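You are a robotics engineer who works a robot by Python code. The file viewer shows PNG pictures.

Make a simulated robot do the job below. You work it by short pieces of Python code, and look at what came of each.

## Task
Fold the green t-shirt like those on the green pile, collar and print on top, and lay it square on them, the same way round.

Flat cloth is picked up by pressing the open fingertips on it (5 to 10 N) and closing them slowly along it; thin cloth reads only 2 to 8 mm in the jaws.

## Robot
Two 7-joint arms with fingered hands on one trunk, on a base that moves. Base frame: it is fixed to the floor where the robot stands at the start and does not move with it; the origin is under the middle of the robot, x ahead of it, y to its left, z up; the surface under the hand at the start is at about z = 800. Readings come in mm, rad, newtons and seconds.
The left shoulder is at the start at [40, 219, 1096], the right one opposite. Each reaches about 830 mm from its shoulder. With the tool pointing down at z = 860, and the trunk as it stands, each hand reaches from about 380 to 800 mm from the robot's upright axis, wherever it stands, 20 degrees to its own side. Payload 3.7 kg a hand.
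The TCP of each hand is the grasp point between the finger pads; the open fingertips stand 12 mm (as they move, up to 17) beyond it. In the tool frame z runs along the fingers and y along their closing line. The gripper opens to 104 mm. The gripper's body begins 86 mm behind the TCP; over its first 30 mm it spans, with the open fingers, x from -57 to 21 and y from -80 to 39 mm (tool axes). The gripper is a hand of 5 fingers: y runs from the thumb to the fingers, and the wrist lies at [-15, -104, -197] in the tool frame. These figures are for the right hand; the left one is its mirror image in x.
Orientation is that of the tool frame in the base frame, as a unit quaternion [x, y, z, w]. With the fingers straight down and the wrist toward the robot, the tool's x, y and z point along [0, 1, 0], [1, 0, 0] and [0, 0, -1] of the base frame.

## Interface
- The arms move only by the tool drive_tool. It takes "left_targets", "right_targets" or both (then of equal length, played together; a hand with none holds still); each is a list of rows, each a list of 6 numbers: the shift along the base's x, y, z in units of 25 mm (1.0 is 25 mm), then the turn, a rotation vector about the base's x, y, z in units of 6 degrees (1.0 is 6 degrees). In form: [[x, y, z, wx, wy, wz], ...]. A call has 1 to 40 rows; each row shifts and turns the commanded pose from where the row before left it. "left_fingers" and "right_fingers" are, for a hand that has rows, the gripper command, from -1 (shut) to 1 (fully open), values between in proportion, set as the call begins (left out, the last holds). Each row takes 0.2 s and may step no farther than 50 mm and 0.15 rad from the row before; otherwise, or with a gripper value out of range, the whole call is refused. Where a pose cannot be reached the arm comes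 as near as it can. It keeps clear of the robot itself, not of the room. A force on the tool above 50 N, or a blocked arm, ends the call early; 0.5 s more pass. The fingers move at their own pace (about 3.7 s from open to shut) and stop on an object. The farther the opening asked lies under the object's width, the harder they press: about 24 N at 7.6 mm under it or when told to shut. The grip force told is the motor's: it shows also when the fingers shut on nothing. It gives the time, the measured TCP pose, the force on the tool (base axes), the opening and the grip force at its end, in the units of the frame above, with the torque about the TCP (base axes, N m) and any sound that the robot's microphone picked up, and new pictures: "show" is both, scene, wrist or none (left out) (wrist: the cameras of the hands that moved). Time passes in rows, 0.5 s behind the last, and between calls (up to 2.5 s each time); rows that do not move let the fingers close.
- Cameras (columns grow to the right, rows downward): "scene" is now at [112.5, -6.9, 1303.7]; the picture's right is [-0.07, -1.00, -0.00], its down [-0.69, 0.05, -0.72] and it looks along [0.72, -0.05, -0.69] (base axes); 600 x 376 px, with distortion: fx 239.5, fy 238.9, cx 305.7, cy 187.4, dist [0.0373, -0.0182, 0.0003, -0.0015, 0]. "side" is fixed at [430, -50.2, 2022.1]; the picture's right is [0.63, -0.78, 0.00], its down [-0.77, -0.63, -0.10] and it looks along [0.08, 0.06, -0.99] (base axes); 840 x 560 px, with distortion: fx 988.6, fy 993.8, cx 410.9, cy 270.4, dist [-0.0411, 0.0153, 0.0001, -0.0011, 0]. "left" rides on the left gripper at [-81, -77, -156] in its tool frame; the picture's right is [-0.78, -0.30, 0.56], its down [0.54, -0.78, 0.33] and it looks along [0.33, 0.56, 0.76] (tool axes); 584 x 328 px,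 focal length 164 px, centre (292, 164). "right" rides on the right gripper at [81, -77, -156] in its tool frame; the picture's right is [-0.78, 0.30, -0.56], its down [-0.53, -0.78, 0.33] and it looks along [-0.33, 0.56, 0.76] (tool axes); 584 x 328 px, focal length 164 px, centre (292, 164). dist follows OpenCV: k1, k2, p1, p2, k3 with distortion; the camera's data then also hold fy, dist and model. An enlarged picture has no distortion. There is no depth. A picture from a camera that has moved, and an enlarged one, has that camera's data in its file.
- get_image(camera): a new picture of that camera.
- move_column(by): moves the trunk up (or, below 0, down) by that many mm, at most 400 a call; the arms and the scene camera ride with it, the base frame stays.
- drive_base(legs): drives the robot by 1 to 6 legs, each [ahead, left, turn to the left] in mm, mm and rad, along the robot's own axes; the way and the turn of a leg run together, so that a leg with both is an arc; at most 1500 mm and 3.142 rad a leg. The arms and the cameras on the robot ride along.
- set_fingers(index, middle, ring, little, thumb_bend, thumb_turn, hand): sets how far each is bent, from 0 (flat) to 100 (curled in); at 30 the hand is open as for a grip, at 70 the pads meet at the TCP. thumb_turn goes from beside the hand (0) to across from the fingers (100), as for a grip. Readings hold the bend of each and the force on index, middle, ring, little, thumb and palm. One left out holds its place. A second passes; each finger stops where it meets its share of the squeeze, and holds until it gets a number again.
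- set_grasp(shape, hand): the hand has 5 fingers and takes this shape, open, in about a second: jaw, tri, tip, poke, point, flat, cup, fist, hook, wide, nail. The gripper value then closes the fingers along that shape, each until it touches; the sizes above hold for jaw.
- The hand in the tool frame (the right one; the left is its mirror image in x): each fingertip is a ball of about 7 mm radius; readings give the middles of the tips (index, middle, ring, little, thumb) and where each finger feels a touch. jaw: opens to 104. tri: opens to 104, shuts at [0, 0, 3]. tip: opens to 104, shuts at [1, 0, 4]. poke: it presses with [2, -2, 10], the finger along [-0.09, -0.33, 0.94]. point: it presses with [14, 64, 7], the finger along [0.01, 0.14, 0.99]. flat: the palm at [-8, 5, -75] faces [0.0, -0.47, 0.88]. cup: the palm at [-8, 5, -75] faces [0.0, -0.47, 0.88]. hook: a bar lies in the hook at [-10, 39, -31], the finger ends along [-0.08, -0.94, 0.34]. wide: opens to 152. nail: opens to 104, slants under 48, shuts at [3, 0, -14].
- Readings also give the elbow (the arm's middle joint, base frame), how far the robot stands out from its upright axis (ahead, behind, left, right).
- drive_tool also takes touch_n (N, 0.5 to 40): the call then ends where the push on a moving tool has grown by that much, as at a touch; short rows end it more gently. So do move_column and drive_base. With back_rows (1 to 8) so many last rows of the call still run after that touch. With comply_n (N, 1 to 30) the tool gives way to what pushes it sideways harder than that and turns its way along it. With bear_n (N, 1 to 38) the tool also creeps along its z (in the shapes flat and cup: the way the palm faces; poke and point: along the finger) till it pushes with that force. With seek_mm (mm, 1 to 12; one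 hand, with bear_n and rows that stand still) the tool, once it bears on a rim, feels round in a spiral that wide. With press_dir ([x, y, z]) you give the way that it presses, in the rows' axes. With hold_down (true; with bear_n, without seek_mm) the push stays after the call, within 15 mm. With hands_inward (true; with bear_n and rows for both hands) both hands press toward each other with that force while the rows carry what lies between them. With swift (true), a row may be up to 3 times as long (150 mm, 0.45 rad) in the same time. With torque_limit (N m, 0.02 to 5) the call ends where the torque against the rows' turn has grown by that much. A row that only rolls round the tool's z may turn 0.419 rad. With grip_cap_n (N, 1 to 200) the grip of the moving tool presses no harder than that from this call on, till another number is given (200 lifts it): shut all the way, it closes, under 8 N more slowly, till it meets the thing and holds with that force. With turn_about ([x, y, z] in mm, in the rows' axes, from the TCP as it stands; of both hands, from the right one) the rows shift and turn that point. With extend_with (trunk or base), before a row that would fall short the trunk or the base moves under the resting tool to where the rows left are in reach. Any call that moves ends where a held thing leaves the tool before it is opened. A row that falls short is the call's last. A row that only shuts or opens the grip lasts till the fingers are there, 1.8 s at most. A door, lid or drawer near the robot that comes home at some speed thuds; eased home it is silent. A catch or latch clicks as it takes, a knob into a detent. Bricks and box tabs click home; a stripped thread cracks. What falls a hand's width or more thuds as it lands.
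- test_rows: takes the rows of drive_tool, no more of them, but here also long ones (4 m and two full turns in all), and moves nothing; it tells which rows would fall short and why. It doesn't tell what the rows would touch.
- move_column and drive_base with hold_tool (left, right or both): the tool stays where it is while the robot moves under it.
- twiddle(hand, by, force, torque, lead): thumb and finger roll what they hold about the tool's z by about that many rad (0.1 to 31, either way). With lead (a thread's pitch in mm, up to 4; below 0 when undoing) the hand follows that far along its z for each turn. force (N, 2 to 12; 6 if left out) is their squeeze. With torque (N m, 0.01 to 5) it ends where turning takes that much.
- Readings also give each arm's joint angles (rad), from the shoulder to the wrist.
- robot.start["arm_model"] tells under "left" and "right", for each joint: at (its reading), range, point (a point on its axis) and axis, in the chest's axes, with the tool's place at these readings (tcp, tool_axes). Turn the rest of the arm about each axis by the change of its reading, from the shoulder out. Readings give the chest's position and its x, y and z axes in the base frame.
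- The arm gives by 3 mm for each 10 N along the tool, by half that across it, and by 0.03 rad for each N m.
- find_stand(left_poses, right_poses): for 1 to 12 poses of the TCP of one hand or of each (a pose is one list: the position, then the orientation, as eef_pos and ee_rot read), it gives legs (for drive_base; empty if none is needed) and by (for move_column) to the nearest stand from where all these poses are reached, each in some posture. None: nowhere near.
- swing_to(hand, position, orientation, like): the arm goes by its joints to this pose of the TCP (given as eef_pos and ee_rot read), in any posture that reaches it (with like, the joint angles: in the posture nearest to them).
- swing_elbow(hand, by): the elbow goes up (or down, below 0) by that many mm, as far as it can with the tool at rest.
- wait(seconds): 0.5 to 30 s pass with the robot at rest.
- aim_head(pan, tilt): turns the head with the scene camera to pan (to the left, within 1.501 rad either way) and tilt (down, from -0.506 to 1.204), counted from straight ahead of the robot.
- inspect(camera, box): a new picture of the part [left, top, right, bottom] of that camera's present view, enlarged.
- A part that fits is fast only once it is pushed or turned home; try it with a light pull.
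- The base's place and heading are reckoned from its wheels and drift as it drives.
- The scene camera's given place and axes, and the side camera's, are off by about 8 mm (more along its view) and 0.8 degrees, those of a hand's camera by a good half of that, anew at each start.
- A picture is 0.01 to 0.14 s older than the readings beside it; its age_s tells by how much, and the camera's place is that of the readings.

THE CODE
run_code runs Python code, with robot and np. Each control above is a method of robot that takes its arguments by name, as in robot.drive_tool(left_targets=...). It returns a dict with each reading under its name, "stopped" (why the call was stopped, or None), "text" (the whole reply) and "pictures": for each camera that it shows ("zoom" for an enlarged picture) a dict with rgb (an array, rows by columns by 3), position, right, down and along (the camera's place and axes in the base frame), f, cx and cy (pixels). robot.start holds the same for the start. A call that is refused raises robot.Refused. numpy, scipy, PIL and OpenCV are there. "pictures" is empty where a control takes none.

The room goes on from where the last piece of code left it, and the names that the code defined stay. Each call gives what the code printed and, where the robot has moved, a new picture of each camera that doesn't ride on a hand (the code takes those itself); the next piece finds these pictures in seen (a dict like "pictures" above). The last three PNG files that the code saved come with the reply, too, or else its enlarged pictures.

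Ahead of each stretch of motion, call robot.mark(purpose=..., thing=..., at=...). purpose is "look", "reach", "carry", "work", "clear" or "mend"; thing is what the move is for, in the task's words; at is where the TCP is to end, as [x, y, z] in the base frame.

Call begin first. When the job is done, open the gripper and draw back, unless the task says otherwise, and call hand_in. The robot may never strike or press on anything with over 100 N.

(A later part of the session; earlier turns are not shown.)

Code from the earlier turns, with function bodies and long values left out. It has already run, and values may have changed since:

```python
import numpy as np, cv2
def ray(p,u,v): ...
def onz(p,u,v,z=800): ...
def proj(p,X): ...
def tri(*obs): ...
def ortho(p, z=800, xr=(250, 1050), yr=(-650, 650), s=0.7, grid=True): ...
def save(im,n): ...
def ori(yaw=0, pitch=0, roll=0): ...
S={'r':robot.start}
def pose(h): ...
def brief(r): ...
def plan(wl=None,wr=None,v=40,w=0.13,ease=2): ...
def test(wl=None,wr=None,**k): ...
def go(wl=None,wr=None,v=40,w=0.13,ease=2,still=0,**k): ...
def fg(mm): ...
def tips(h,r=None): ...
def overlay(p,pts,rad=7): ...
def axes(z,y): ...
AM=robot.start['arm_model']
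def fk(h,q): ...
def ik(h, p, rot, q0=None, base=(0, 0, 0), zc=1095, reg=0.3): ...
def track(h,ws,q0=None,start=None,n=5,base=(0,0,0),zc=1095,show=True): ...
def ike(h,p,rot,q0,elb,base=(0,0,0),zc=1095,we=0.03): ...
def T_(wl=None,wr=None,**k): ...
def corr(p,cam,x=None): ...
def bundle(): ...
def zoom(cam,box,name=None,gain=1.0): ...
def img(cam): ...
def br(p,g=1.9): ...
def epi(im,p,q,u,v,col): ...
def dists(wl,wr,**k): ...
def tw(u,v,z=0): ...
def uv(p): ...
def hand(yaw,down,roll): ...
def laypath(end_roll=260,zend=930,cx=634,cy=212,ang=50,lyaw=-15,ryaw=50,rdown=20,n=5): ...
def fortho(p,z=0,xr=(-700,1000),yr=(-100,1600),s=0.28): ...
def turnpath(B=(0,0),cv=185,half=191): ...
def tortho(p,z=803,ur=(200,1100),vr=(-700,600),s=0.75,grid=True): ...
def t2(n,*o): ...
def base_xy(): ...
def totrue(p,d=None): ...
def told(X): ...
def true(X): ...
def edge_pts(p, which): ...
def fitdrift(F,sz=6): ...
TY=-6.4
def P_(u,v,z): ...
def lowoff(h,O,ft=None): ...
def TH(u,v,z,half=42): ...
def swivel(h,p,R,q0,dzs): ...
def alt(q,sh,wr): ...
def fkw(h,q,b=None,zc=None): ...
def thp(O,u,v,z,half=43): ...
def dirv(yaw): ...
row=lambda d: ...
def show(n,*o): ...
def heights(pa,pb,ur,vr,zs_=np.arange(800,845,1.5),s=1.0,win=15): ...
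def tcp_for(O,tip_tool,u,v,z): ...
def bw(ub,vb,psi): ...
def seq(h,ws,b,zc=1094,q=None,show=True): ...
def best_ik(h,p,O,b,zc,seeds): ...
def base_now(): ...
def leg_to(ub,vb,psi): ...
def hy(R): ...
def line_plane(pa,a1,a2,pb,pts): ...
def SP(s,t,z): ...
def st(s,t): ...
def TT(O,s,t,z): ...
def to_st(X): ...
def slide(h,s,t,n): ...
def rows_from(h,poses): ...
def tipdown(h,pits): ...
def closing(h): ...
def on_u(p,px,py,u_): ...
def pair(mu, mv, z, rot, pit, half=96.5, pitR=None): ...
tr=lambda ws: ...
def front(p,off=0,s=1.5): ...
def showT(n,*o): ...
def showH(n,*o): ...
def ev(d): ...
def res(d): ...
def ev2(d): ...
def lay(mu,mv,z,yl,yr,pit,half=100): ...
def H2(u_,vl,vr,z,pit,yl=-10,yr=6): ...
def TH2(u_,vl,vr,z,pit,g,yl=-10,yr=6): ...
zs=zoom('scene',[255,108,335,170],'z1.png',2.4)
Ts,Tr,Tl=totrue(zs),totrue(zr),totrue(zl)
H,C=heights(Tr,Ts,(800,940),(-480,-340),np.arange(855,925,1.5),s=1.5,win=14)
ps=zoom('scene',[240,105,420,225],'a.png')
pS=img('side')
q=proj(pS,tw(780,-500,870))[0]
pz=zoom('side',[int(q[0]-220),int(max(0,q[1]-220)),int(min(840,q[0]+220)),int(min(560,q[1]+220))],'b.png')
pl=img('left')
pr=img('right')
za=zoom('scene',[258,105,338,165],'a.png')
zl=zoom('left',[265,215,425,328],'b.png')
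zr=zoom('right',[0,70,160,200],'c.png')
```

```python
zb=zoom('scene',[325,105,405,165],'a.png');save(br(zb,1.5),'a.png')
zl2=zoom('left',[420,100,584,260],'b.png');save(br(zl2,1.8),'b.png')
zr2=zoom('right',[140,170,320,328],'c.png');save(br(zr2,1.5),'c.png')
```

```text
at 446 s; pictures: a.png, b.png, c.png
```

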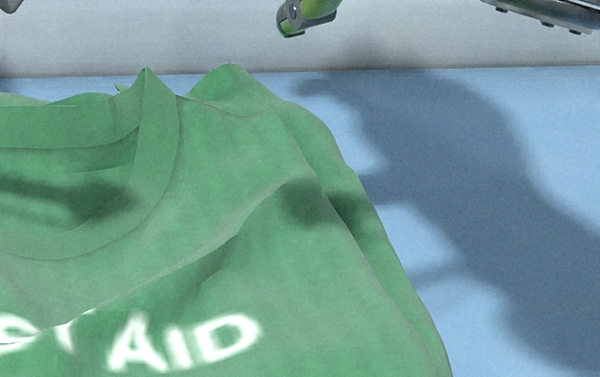

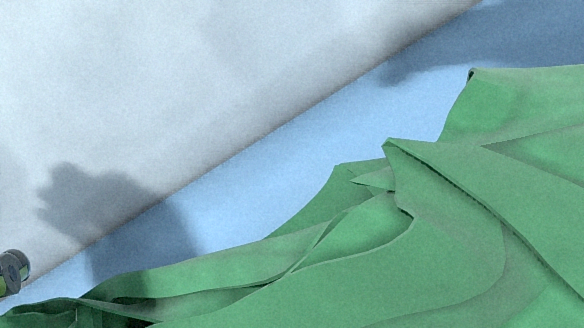

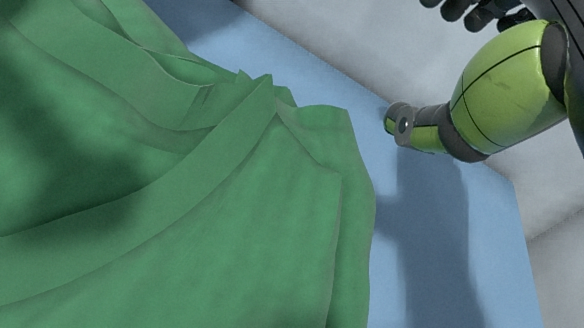

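```python
A,B,C=totrue(zb),totrue(zl2),totrue(zr2)
show('hem R corner',(A,233,64),(B,472,69),(C,347,109))
show('R neck pt',(A,147,67),(B,387,138),(C,271,74))
show('R shoulder corner',(A,277,110),(C,341,177))
show('small tab',(A,117,86),(B,350,181),(C,240,70))
A2,B2,C2=totrue(za),totrue(zl),totrue(zr)
show('hem L corner',(A2,210,53),(B2,141,116),(C2,212,72))
show('flap seam corner',(A2,303,83),(B2,297,100),(C2,290,175))
show('left bump',(A2,133,84),(B2,133,160),(C2,95,47))
show('pleat peak',(A2,240,86),(B2,213,141),(C2,222,135))
show('rib corner',(A2,279,188),(C2,76,293))
# ortho from scene
save(tortho(totrue(ps),875,(560,980),(-710,-300),2),'a.png')
```

```text
hem R corner [ 922.1 -615.9  886.7] [1.7 2.  2.1]
R neck pt [ 903.2 -567.4  897.4] [1.5 1.7 0.3]
R shoulder corner [ 879.5 -627.2  888.8] [0.7 0.7]
small tab [ 905.2 -553.5  886.3] [1.9 2.  0.4]
hem L corner [ 924.7 -396.1  898. ] [1.2 2.4 2.1]
flap seam corner [ 913.4 -443.5  885.5] [2.  3.3 1.9]
left bump [ 930.8 -361.3  875.4] [ 4.5 10.2  6.5]
pleat peak [ 919.1 -411.2  880.3] [1.6 2.1 1.2]
rib corner [ 867.6 -432.9  851.8] [6.6 6.6]
at 446 s; pictures: a.png
```

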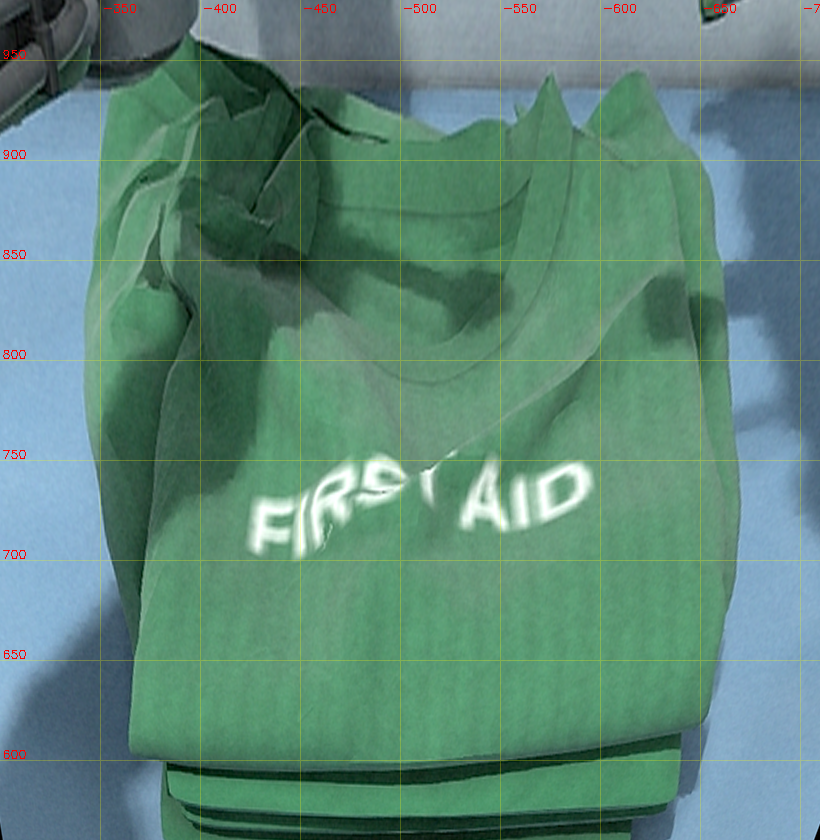

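```python
print(uv(true(pose('left')[0])),uv(true(pose('right')[0])))
print(S['r']['left_joint angles'],S['r']['right_joint angles'])
print(AM['left']['range'])
wl=[(P_(930,-390,965),ori(TY-18,38)),(P_(850,-320,965),ori(TY-40,35)),(P_(800,-305,940),ori(TY-55,33))]
t=T_(wl,None)
b=base_now();print(b)
```

```text
[ 960.29 -422.5   935.7 ] [ 918.62 -624.56  953.7 ]
[1.566, 0.086, -1.895, 0.703, 0.407, -0.478, 1.529] [1.667, 0.463, -1.887, 1.059, 0.641, -0.396, 1.243]
[[-1.15192, 2.96706], [-0.40143, 2.56563], [-2.56563, 2.56563], [0.03491, 2.51327], [-2.86234, 2.86234], [-2.00713, 2.00713], [-3.00197, 3.00197]]
9 9 every row is in reach
(np.float64(147.94753631616817), np.float64(-429.74985836512593), np.float64(-2.396914764203842))
at 446 s; pictures: scene, side
```

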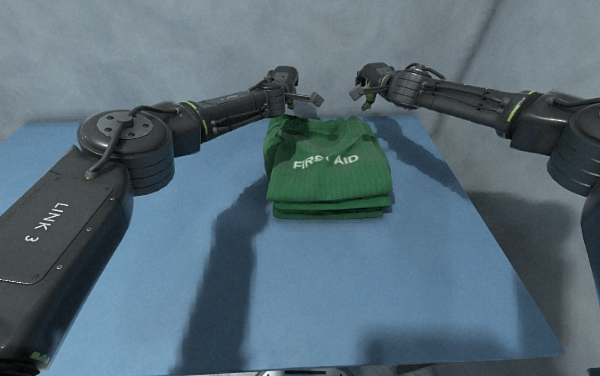

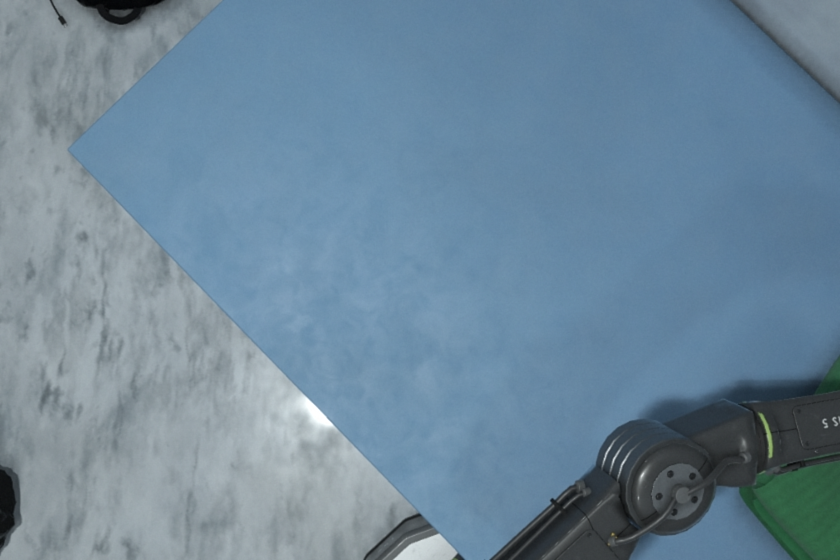

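```python
robot.mark(purpose='reach',thing='left edge of the green t-shirt',at=list(map(float,P_(810,-305,940))))
go([(P_(940,-395,958),ori(TY-16,38)),(P_(900,-350,958),ori(TY-28,36))],None,v=35)
p1=img('left');q=proj(totrue(p1),tw(860,-410,880))[0];print(q)
z1=zoom('left',[int(q[0]-110),int(min(q[1]-70,328-140)),int(q[0]+110),int(min(q[1]+70,328))]);z1t=totrue(z1)
go([(P_(850,-320,952),ori(TY-42,35)),(P_(810,-305,940),ori(TY-55,33))],None,v=35)
p2=img('left');q=proj(totrue(p2),tw(840,-400,880))[0];print(q)
z2=zoom('left',[int(q[0]-70),int(q[1]-50),int(q[0]+90),int(q[1]+60)]);z2t=totrue(z2)
za=zoom('scene',[255,105,335,165]);zat=totrue(za)
up=lambda im,f:cv2.resize(im,None,fx=f,fy=f,interpolation=cv2.INTER_CUBIC)
save(up(br(z1,1.8),2),'a.png');save(up(br(z2,1.8),2),'b.png');save(up(br(za,1.6),2),'c.png')
```

```text
t 447.9 stopped: None
  left [851.0, -473.1, 958.5] F [-0.4, 0.5, 0.0] gap 56.1 grip 0.1 ff [0.0, 0.0, 0.1, 0.0, 0.1, 0.0]
  right [831.7, -747.9, 953.6] F [0.8, 0.1, -0.7] gap 56.8 grip 0.1 ff [0.1, 0.0, 0.1, 0.0, 0.1, 0.0]
   left joints allow a turn about the tool's z of: [0.873, -2.094] | stops so far: 1
[387.69 220.5 ]
t 450.0 stopped: None
  left [767.5, -418.0, 940.2] F [-0.8, 1.3, 0.7] gap 56.1 grip 0.1 ff [0.1, 0.1, 0.0, 0.0, 0.1, 0.1]
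  right [831.8, -747.2, 954.1] F [0.7, 0.0, -0.5] gap 56.8 grip 0.2 ff [0.1, 0.0, 0.0, 0.0, 0.0, 0.1]
   left joints allow a turn about the tool's z of: [1.047, -3.316] | stops so far: 1
[331.92 175.53]
at 450 s; pictures: scene, side, a.png, b.png, c.png
```

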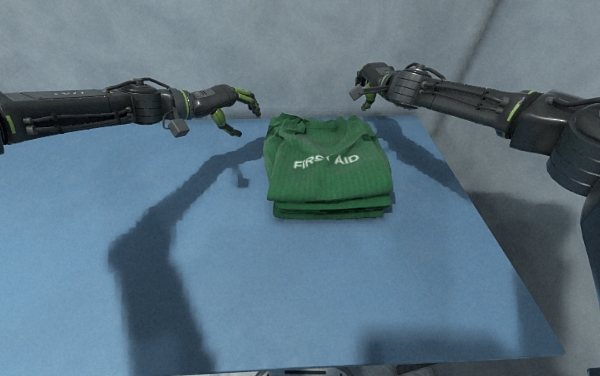

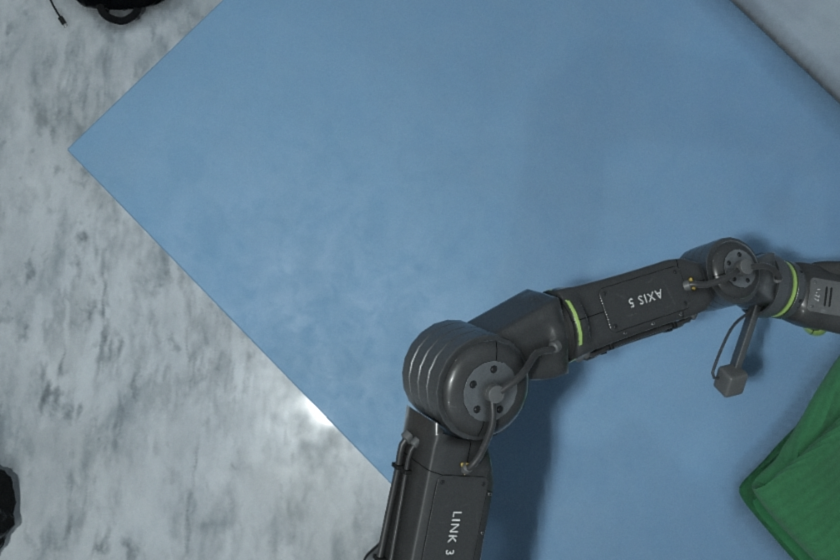

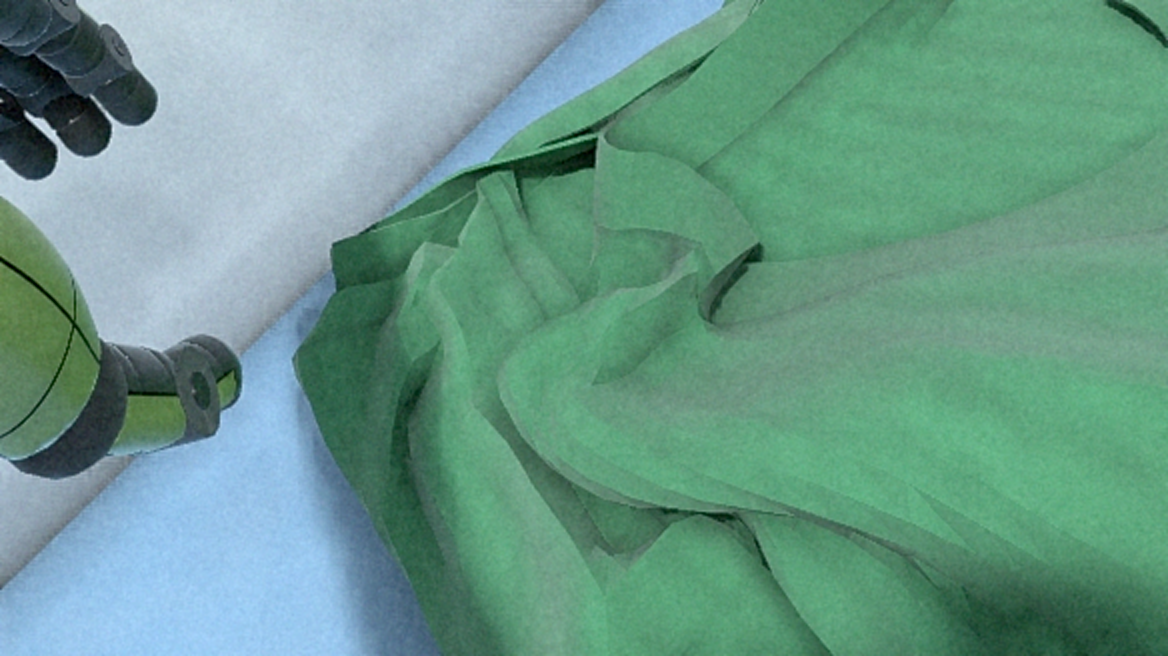

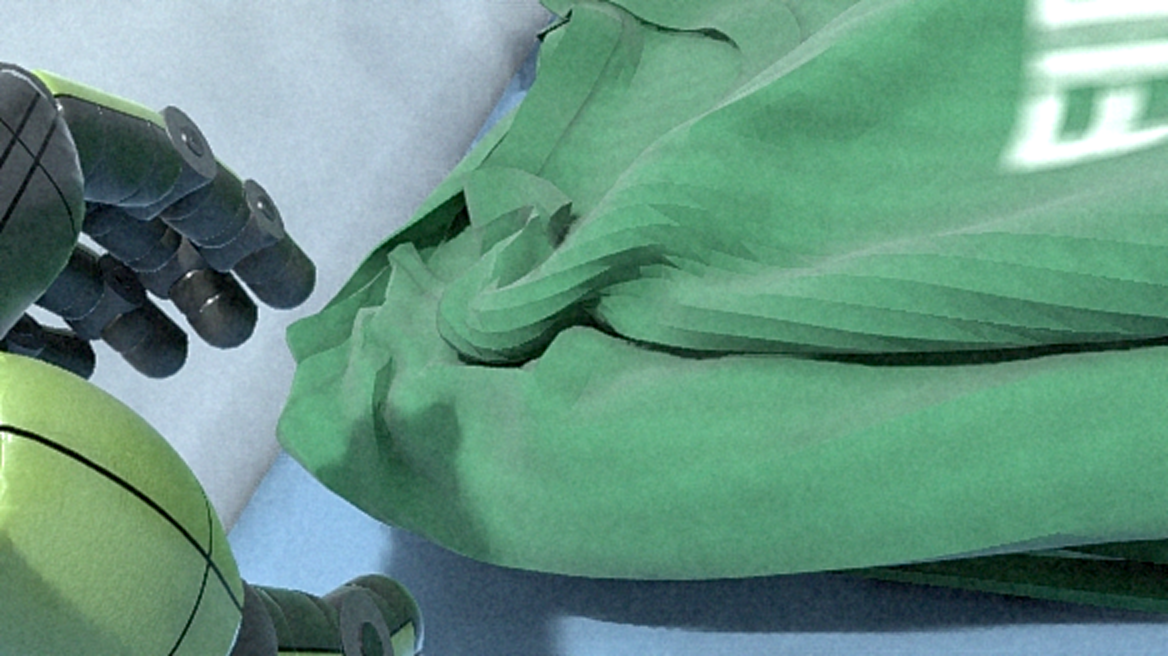

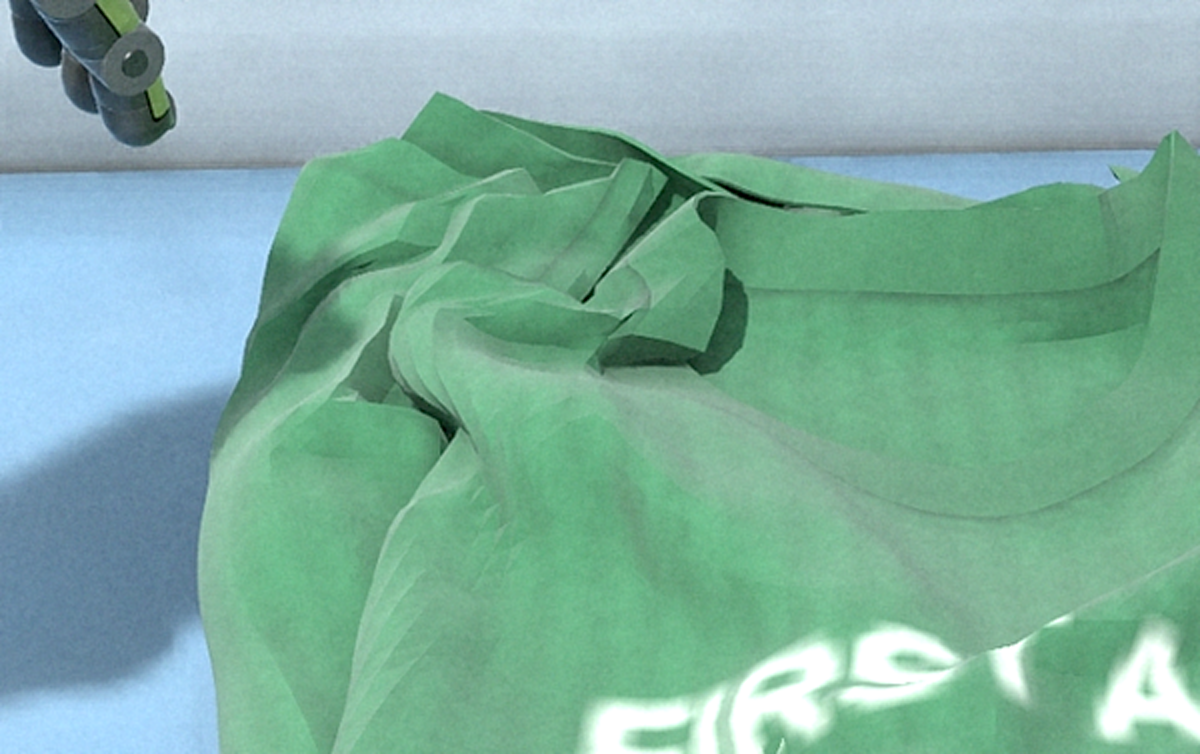

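```python
def sh3(n,a=None,b=None,c=None):
    o=[(p,x[0]/2,x[1]/2) for p,x in ((zat,a),(z1t,b),(z2t,c)) if x is not None];show(n,*o)
sh3('flap seam',(628,158),(480,180),(390,250))
sh3('flap seam2',(655,165),(512,172),(410,243))
sh3('neck loop',(700,193),(600,135),(465,180))
sh3('rib corner',(700,350),(760,245),(570,205))
sh3('ridge tip',(625,318),(697,248),(533,207))
sh3('ridge mid',(460,262),(540,325),(450,285))
sh3('shoulder corner',(392,340),(500,375),(440,320))
sh3('left bump',(308,160),(293,358),(278,435))
sh3('bump2',(400,140),(335,290),(298,362))
sh3('hem L',(438,92),(332,245),(287,327))
sh3('pleat',(525,168),(425,243),(368,308))
sh3('cup bottom',(470,320),(595,383),(495,290))
sh3('notch',(598,365),(705,318),(560,245))
sh3('hump',(345,397),(630,568),(530,368))
sh3('hump end',(450,440),(735,515),(585,315))
zs=zoom('side',[700,330,840,560]);save(tortho(zs,860,(560,860),(-500,-280),3),'a.png')
save(up(br(img('left'),1.5),2),'b.png')
```

```text
flap seam [ 924.2 -436.3  880.3] [1.3 1.6 0.3]
flap seam2 [ 920.5 -443.4  878.3] [3.  2.2 1.2]
neck loop [ 887.8 -454.3  892.7] [1.5 1.2 1.4]
rib corner [ 852.6 -452.1  873.4] [1.4 1.9 1. ]
ridge tip [ 850.3 -436.1  886.7] [1.  1.4 1.4]
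ridge mid [ 859.9 -398.8  893.3] [1.8 2.6 1.7]
shoulder corner [ 856.6 -384.5  886.7] [8.7 4.7 4.3]
left bump [ 932.9 -355.7  873.7] [3.5 2.2 1.3]
bump2 [ 931.1 -379.6  882.3] [1.6 1.8 0.3]
hem L [ 938.1 -389.2  890.5] [2.1 2.2 0.2]
pleat [ 923.8 -410.5  876.9] [2.5 1.6 1.6]
cup bottom [ 846.6 -399.2  887. ] [1.6 1.9 0.8]
notch [ 845.8 -428.6  875.7] [0.5 0.7 0.4]
hump [ 821.7 -372.7  883.9] [1.7 3.2 2.3]
hump end [ 818.6 -395.2  876.7] [0.6 1.4 1.9]
at 450 s; pictures: a.png, b.png
```

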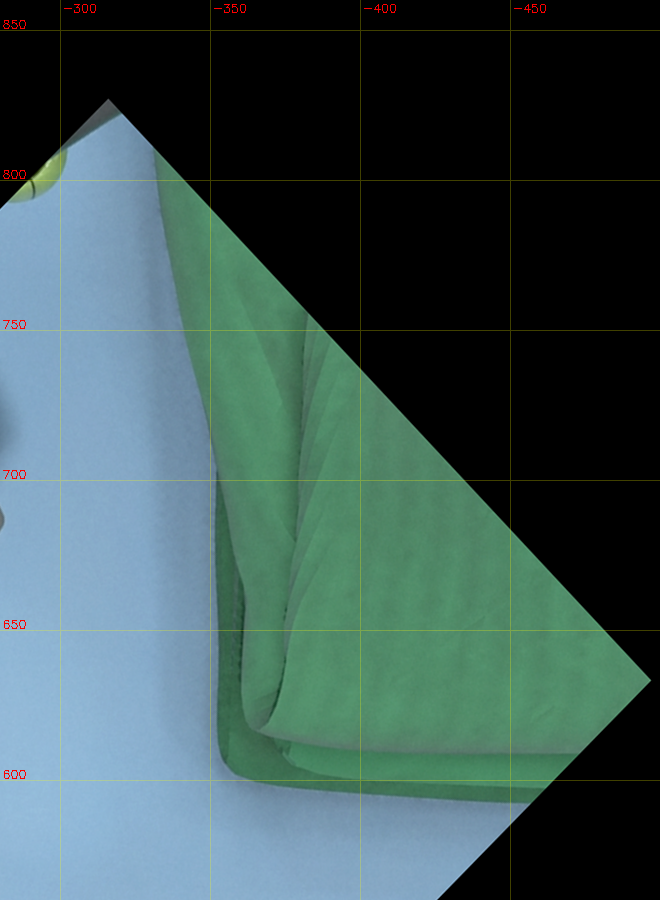

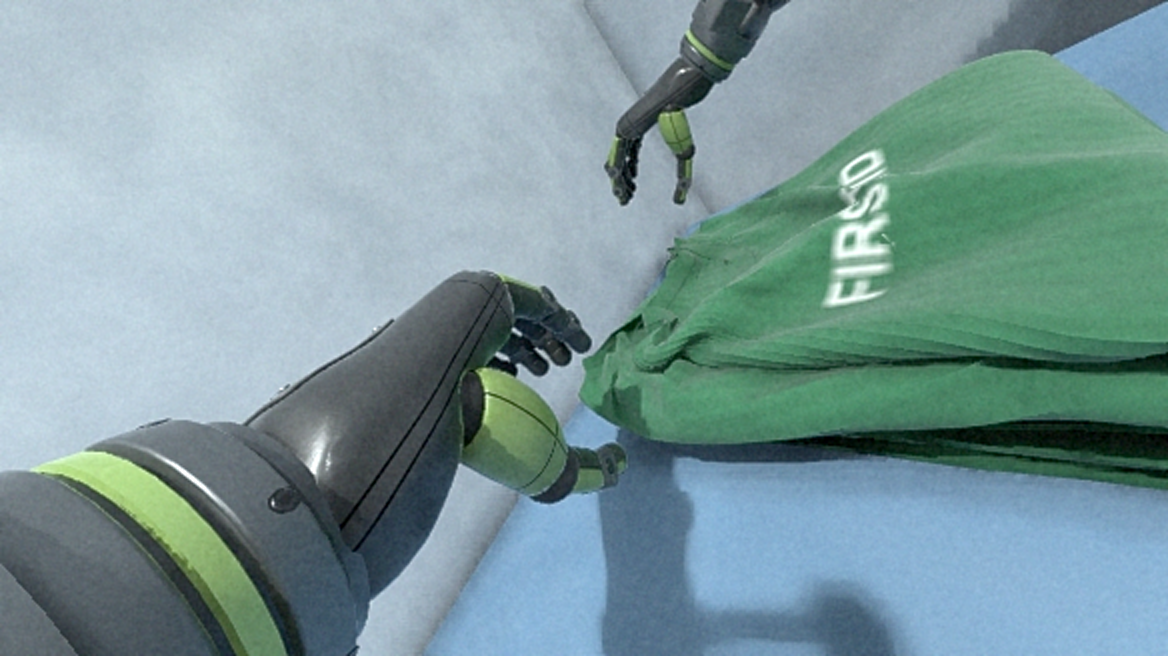

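```python
Og=ori(TY+6,11)
wr=[(P_(885,-520,950),ori(TY+6,24)),(P_(858,-425,928),ori(TY+6,13)),(P_(855,-413,908),Og)]
t=T_(None,wr+[(P_(855,-413,883),Og),(P_(840,-440,940),ori(TY+10,15)),(P_(790,-550,990),ori(TY+20,22)),(P_(860,-450,950),ori(TY+20,26)),(P_(915,-405,890),ori(TY+22,36))])
print(t['text'][:600])
def campos(h,p,O): return p+O.apply([81 if h=='right' else -81,-77,-156])
print('right cam',uv(true(campos('right',P_(855,-413,883),Og))),'left cam',uv(true(campos('left',*pose('left')))))
print([uv(true(x)).round() for x in tips('left')])
pL,RL=pose('left');print([uv(true(pL+RL.apply(x))).round() for x in ([-24,30,-70],[-24,0,-130],[-21,-80,-100],[-30,-60,-160])])
```

```text
20 20 every row is in reach
every row is in reach
right fingertips at the last pose, as now bent (base frame): [[885.0, -518.0, 907.0], [890.0, -534.0, 907.0], [892.0, -550.0, 911.0], [891.0, -566.0, 922.0], [831.0, -539.0, 866.0]]
right cam [ 739.96 -346.48 1021.44] left cam [ 656.12 -233.6  1029.36]
[array([ 824., -335.,  956.]), array([ 837., -325.,  956.]), array([ 849., -315.,  959.]), array([ 859., -301.,  971.]), array([ 793., -283.,  918.])]
[array([ 783., -310., 1015.]), array([ 749., -263., 1049.]), array([ 721., -220.,  981.]), array([ 704., -213., 1042.])]
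at 450 s; pictures: scene, side
```

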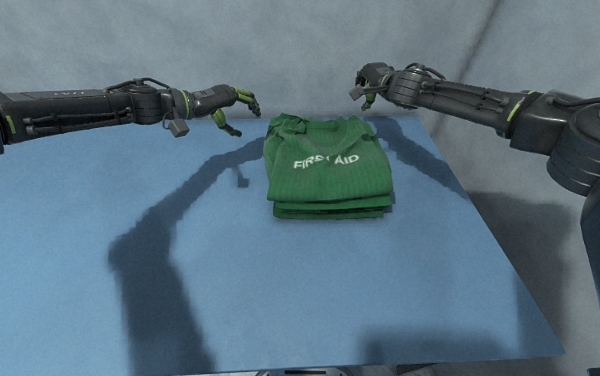

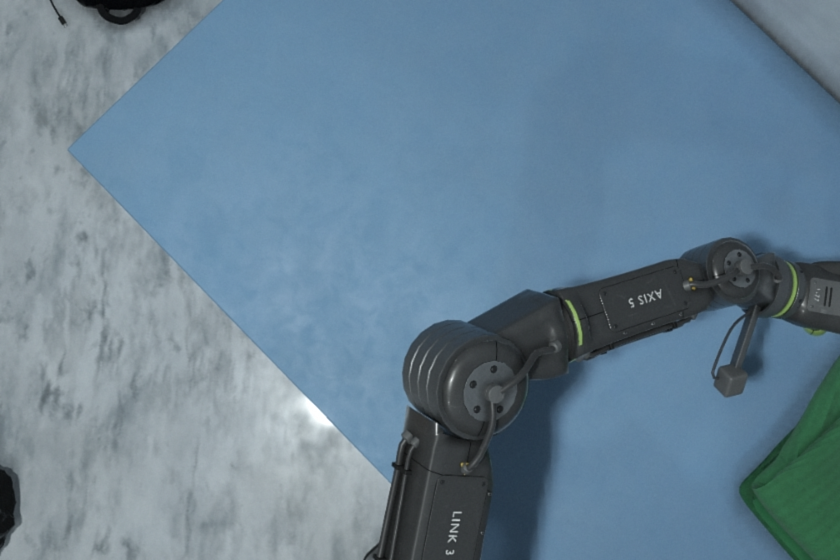

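```python
Og=ori(TY+12,11)
robot.mark(purpose='reach',thing='left shoulder of the green t-shirt',at=list(map(float,P_(855,-413,883))))
go(None,[(P_(885,-520,950),ori(TY+9,24)),(P_(858,-427,928),ori(TY+12,13)),(P_(855,-413,910),Og)],v=35,right_fingers=fg(40),still=1)
print([uv(true(x)).round() for x in tips('right')])
z2=zoom('left',[270,105,400,205]);z2t=totrue(z2)
za=zoom('scene',[255,100,335,160]);zat=totrue(za)
zr=zoom('right',[150,130,350,270]);zrt=totrue(zr)
save(up(br(zr,1.8),2),'a.png');save(up(br(z2,1.8),2),'b.png');save(up(br(za,1.6),2),'c.png')
```

```text
t 452.8 stopped: None
  left [767.8, -417.8, 940.5] F [-0.9, 1.0, 0.5] gap 56.1 grip 0.1 ff [0.0, 0.0, 0.0, 0.1, 0.0, 0.0]
  right [797.0, -531.7, 910.7] F [-0.2, 0.4, -0.7] gap 41.4 grip 0.1 ff [0.1, 0.0, 0.1, 0.0, 0.0, 0.1]
   right joints allow a turn about the tool's z of: [0.698, -0.524] | stops so far: 1
[array([ 880., -403.,  912.]), array([ 884., -420.,  911.]), array([ 888., -435.,  915.]), array([ 890., -449.,  928.]), array([ 829., -421.,  903.])]
at 453 s; pictures: scene, side, a.png, b.png, c.png
```

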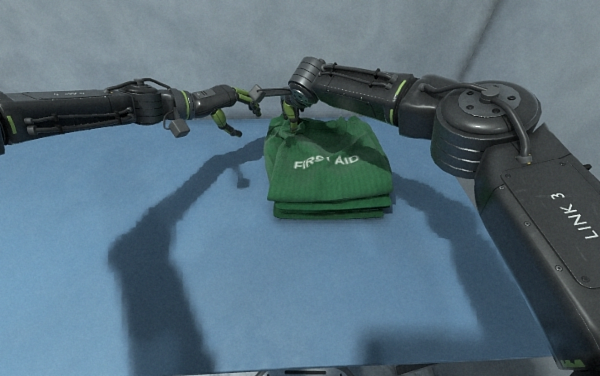

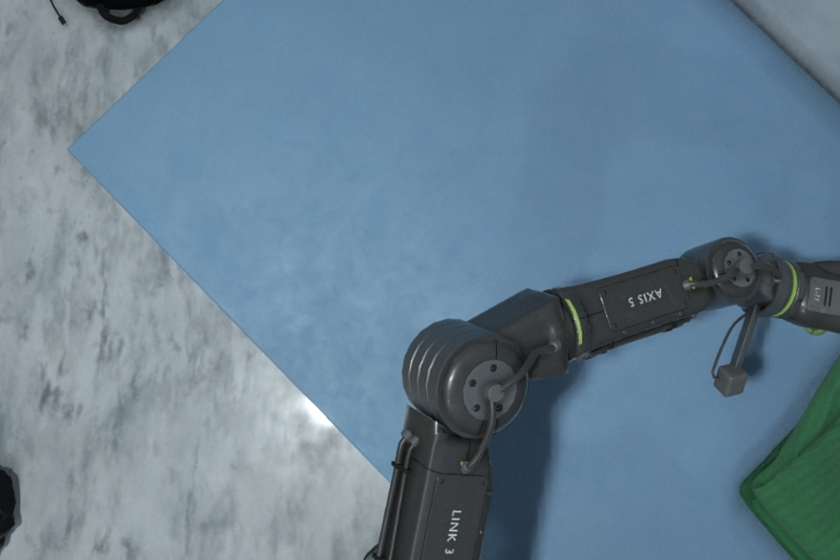

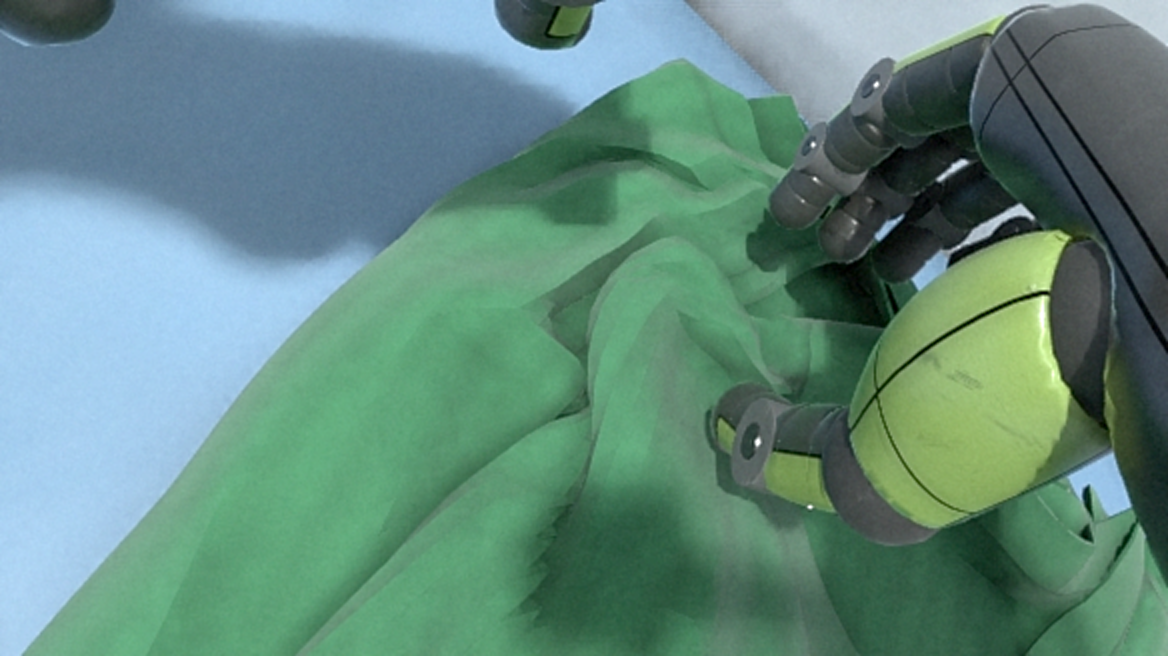

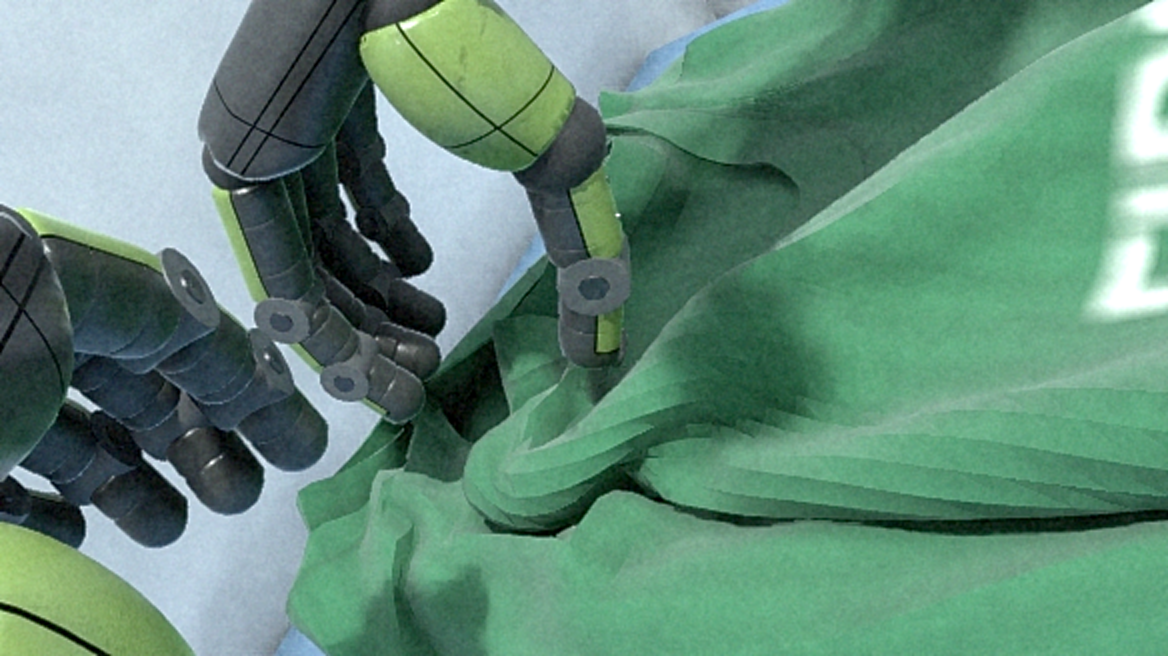

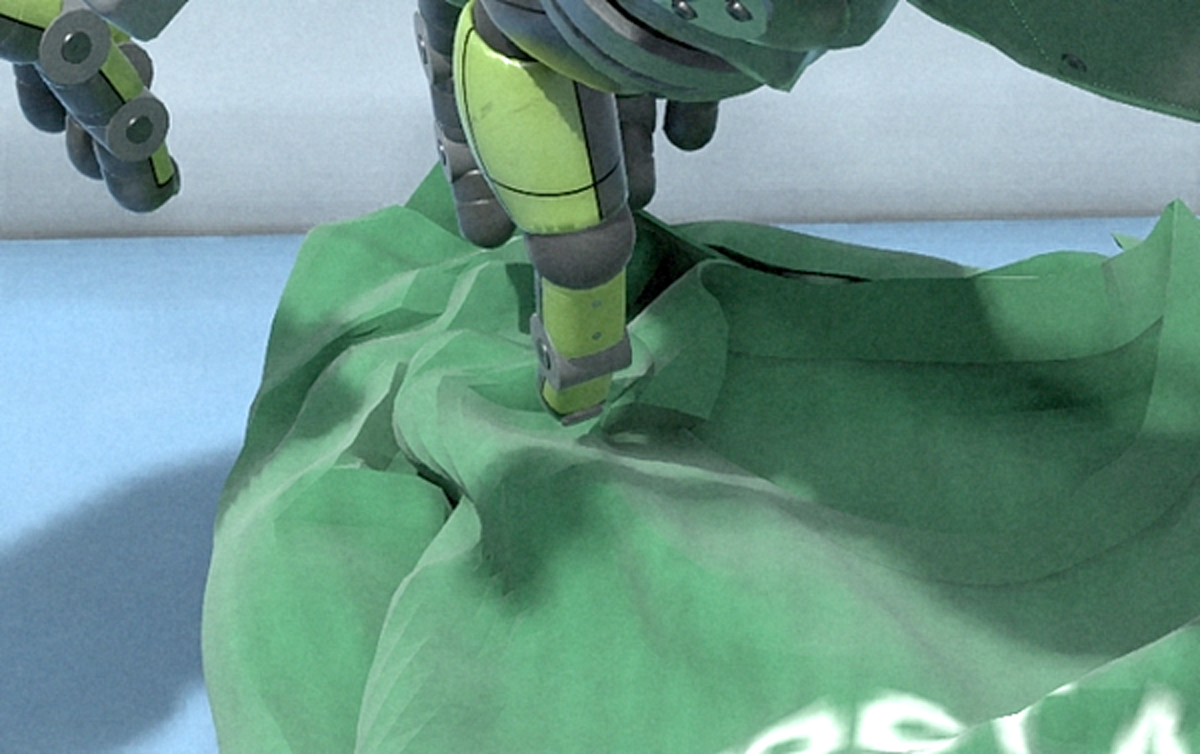

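```python
show('thumb',(zat,575/2,398/2),(z2t,590/2,342/2));show('index',(zat,485/2,222/2),(z2t,400/2,398/2))
show('ridge',(zat,460/2,332/2),(zrt,670/2,240/2),(z2t,480/2,450/2))
go(None,[(P_(856,-406,885),Og)],v=10,still=1,touch_n=4)
print([uv(true(x)).round() for x in tips('right')])
z2=zoom('left',[270,115,400,215]);z2t=totrue(z2)
zr=zoom('right',[170,130,350,250]);zrt=totrue(zr)
save(up(br(zr,1.8),2),'a.png');save(up(br(z2,1.8),2),'b.png')
```

```text
thumb [ 829.8 -423.7  898.4] [1.2 1.2]
index [ 882.1 -403.3  909. ] [0.3 0.3]
ridge [ 858.  -392.2  894. ] [5.2 6.6 2.2]
t 455.4 stopped: None
  left [767.7, -417.7, 940.4] F [-1.0, 1.1, 0.5] gap 56.1 grip 0.0 ff [0.0, 0.1, 0.0, 0.0, 0.0, 0.1]
  right [799.1, -523.2, 884.3] F [-0.5, -0.4, 0.7] gap 40.5 grip 0.0 ff [0.0, 0.0, 0.0, 0.0, 0.1, 0.0]
   right joints allow a turn about the tool's z of: [0.698, -0.349] | stops so far: 1
[array([ 881., -394.,  886.]), array([ 885., -411.,  885.]), array([ 889., -426.,  889.]), array([ 891., -440.,  902.]), array([ 830., -412.,  876.])]
at 456 s; pictures: scene, side, a.png, b.png
```

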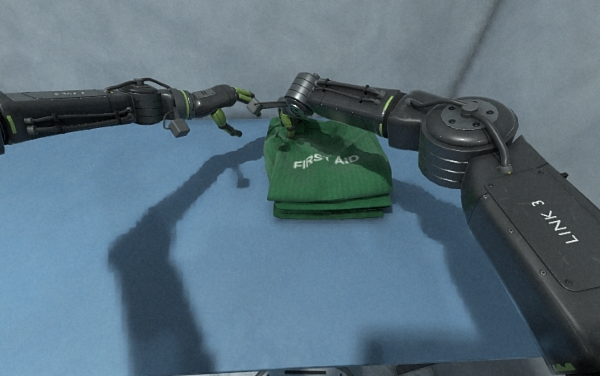

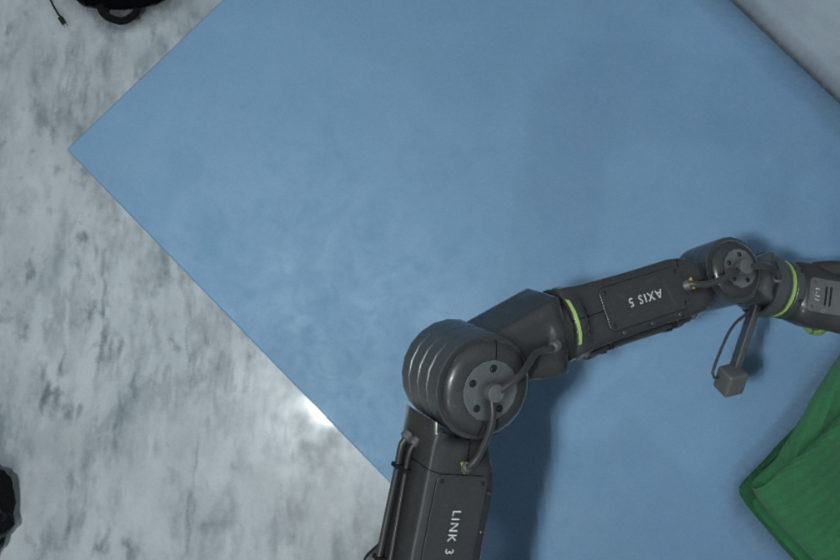

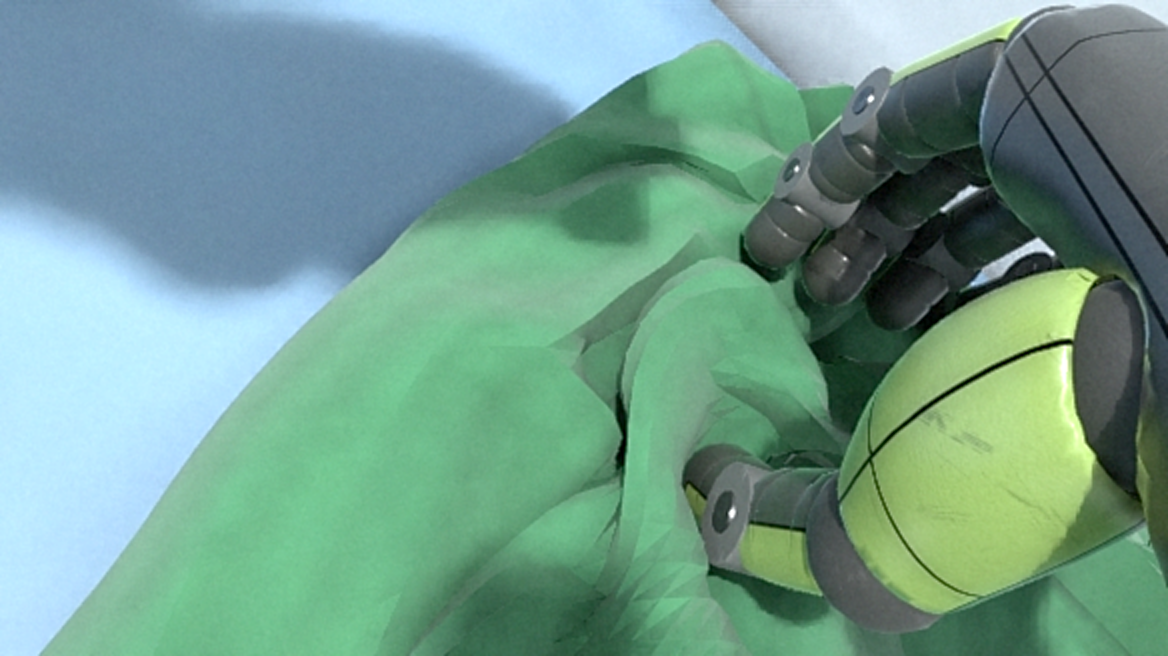

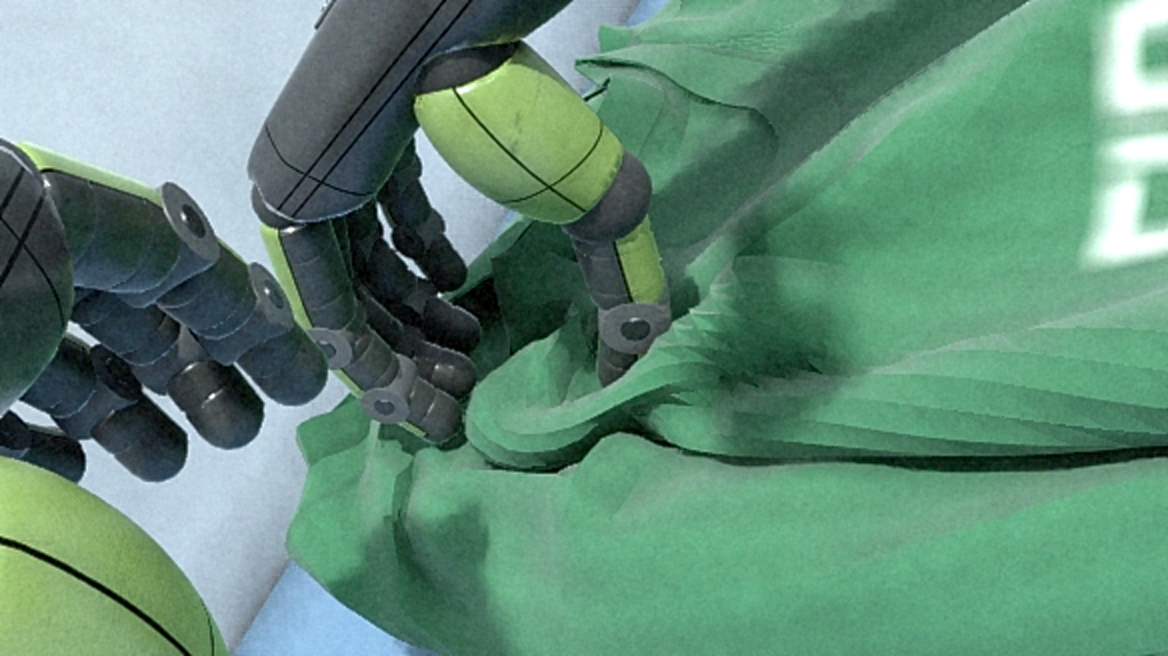

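```python
d=P_(858,-406,887)-pose('right')[0]
r=robot.drive_tool(right_targets=[row(d/4)]*4+[[0]*6]*5,right_fingers=-1);brief(r)
print(r['right_fingertips'])
robot.mark(purpose='work',thing='left shoulder of the green t-shirt, lifted aside',at=list(map(float,P_(790,-550,990))))
go(None,[(P_(852,-418,925),ori(TY+12,13))],v=12,still=1)
z2=zoom('left',[270,95,420,215]);z2t=totrue(z2)
zr=zoom('right',[130,120,370,290]);zrt=totrue(zr)
za=zoom('scene',[250,95,350,170]);zat=totrue(za)
save(up(br(zr,1.8),2),'a.png');save(up(br(z2,1.8),2),'b.png');save(up(br(za,1.6),2),'c.png')
```

```text
t 459.5 stopped: None
  left [767.8, -417.7, 940.5] F [-0.9, 1.0, 0.6] gap 56.1 grip 0.1 ff [0.1, 0.0, 0.1, 0.0, 0.1, 0.1]
  right [801.6, -523.3, 886.9] F [-0.4, 0.3, -0.3] gap 0.0 grip 24.2 ff [0.0, 0.1, 0.0, 0.1, 0.1, 0.1]
   right joints allow a turn about the tool's z of: [0.698, -0.349] | stops so far: 1
[[5.6, 0.9, 2.7], [-13.4, -0.3, 3.7], [-27.1, 0.2, 0.1], [-42.5, 2.8, -12.6], [-0.6, -15.0, 1.6]]
t 461.1 stopped: None
  left [767.7, -417.7, 940.5] F [-0.9, 0.8, 0.5] gap 56.1 grip 0.0 ff [0.1, 0.0, 0.0, 0.0, 0.0, 0.0]
  right [793.7, -535.3, 925.2] F [0.2, 0.2, -0.5] gap 0.0 grip 24.0 ff [0.1, 0.0, 0.0, 0.1, 0.0, 0.1]
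   right joints allow a turn about the tool's z of: [0.873, -0.698] | stops so far: 1
at 461 s; pictures: scene, side, a.png, b.png, c.png
```

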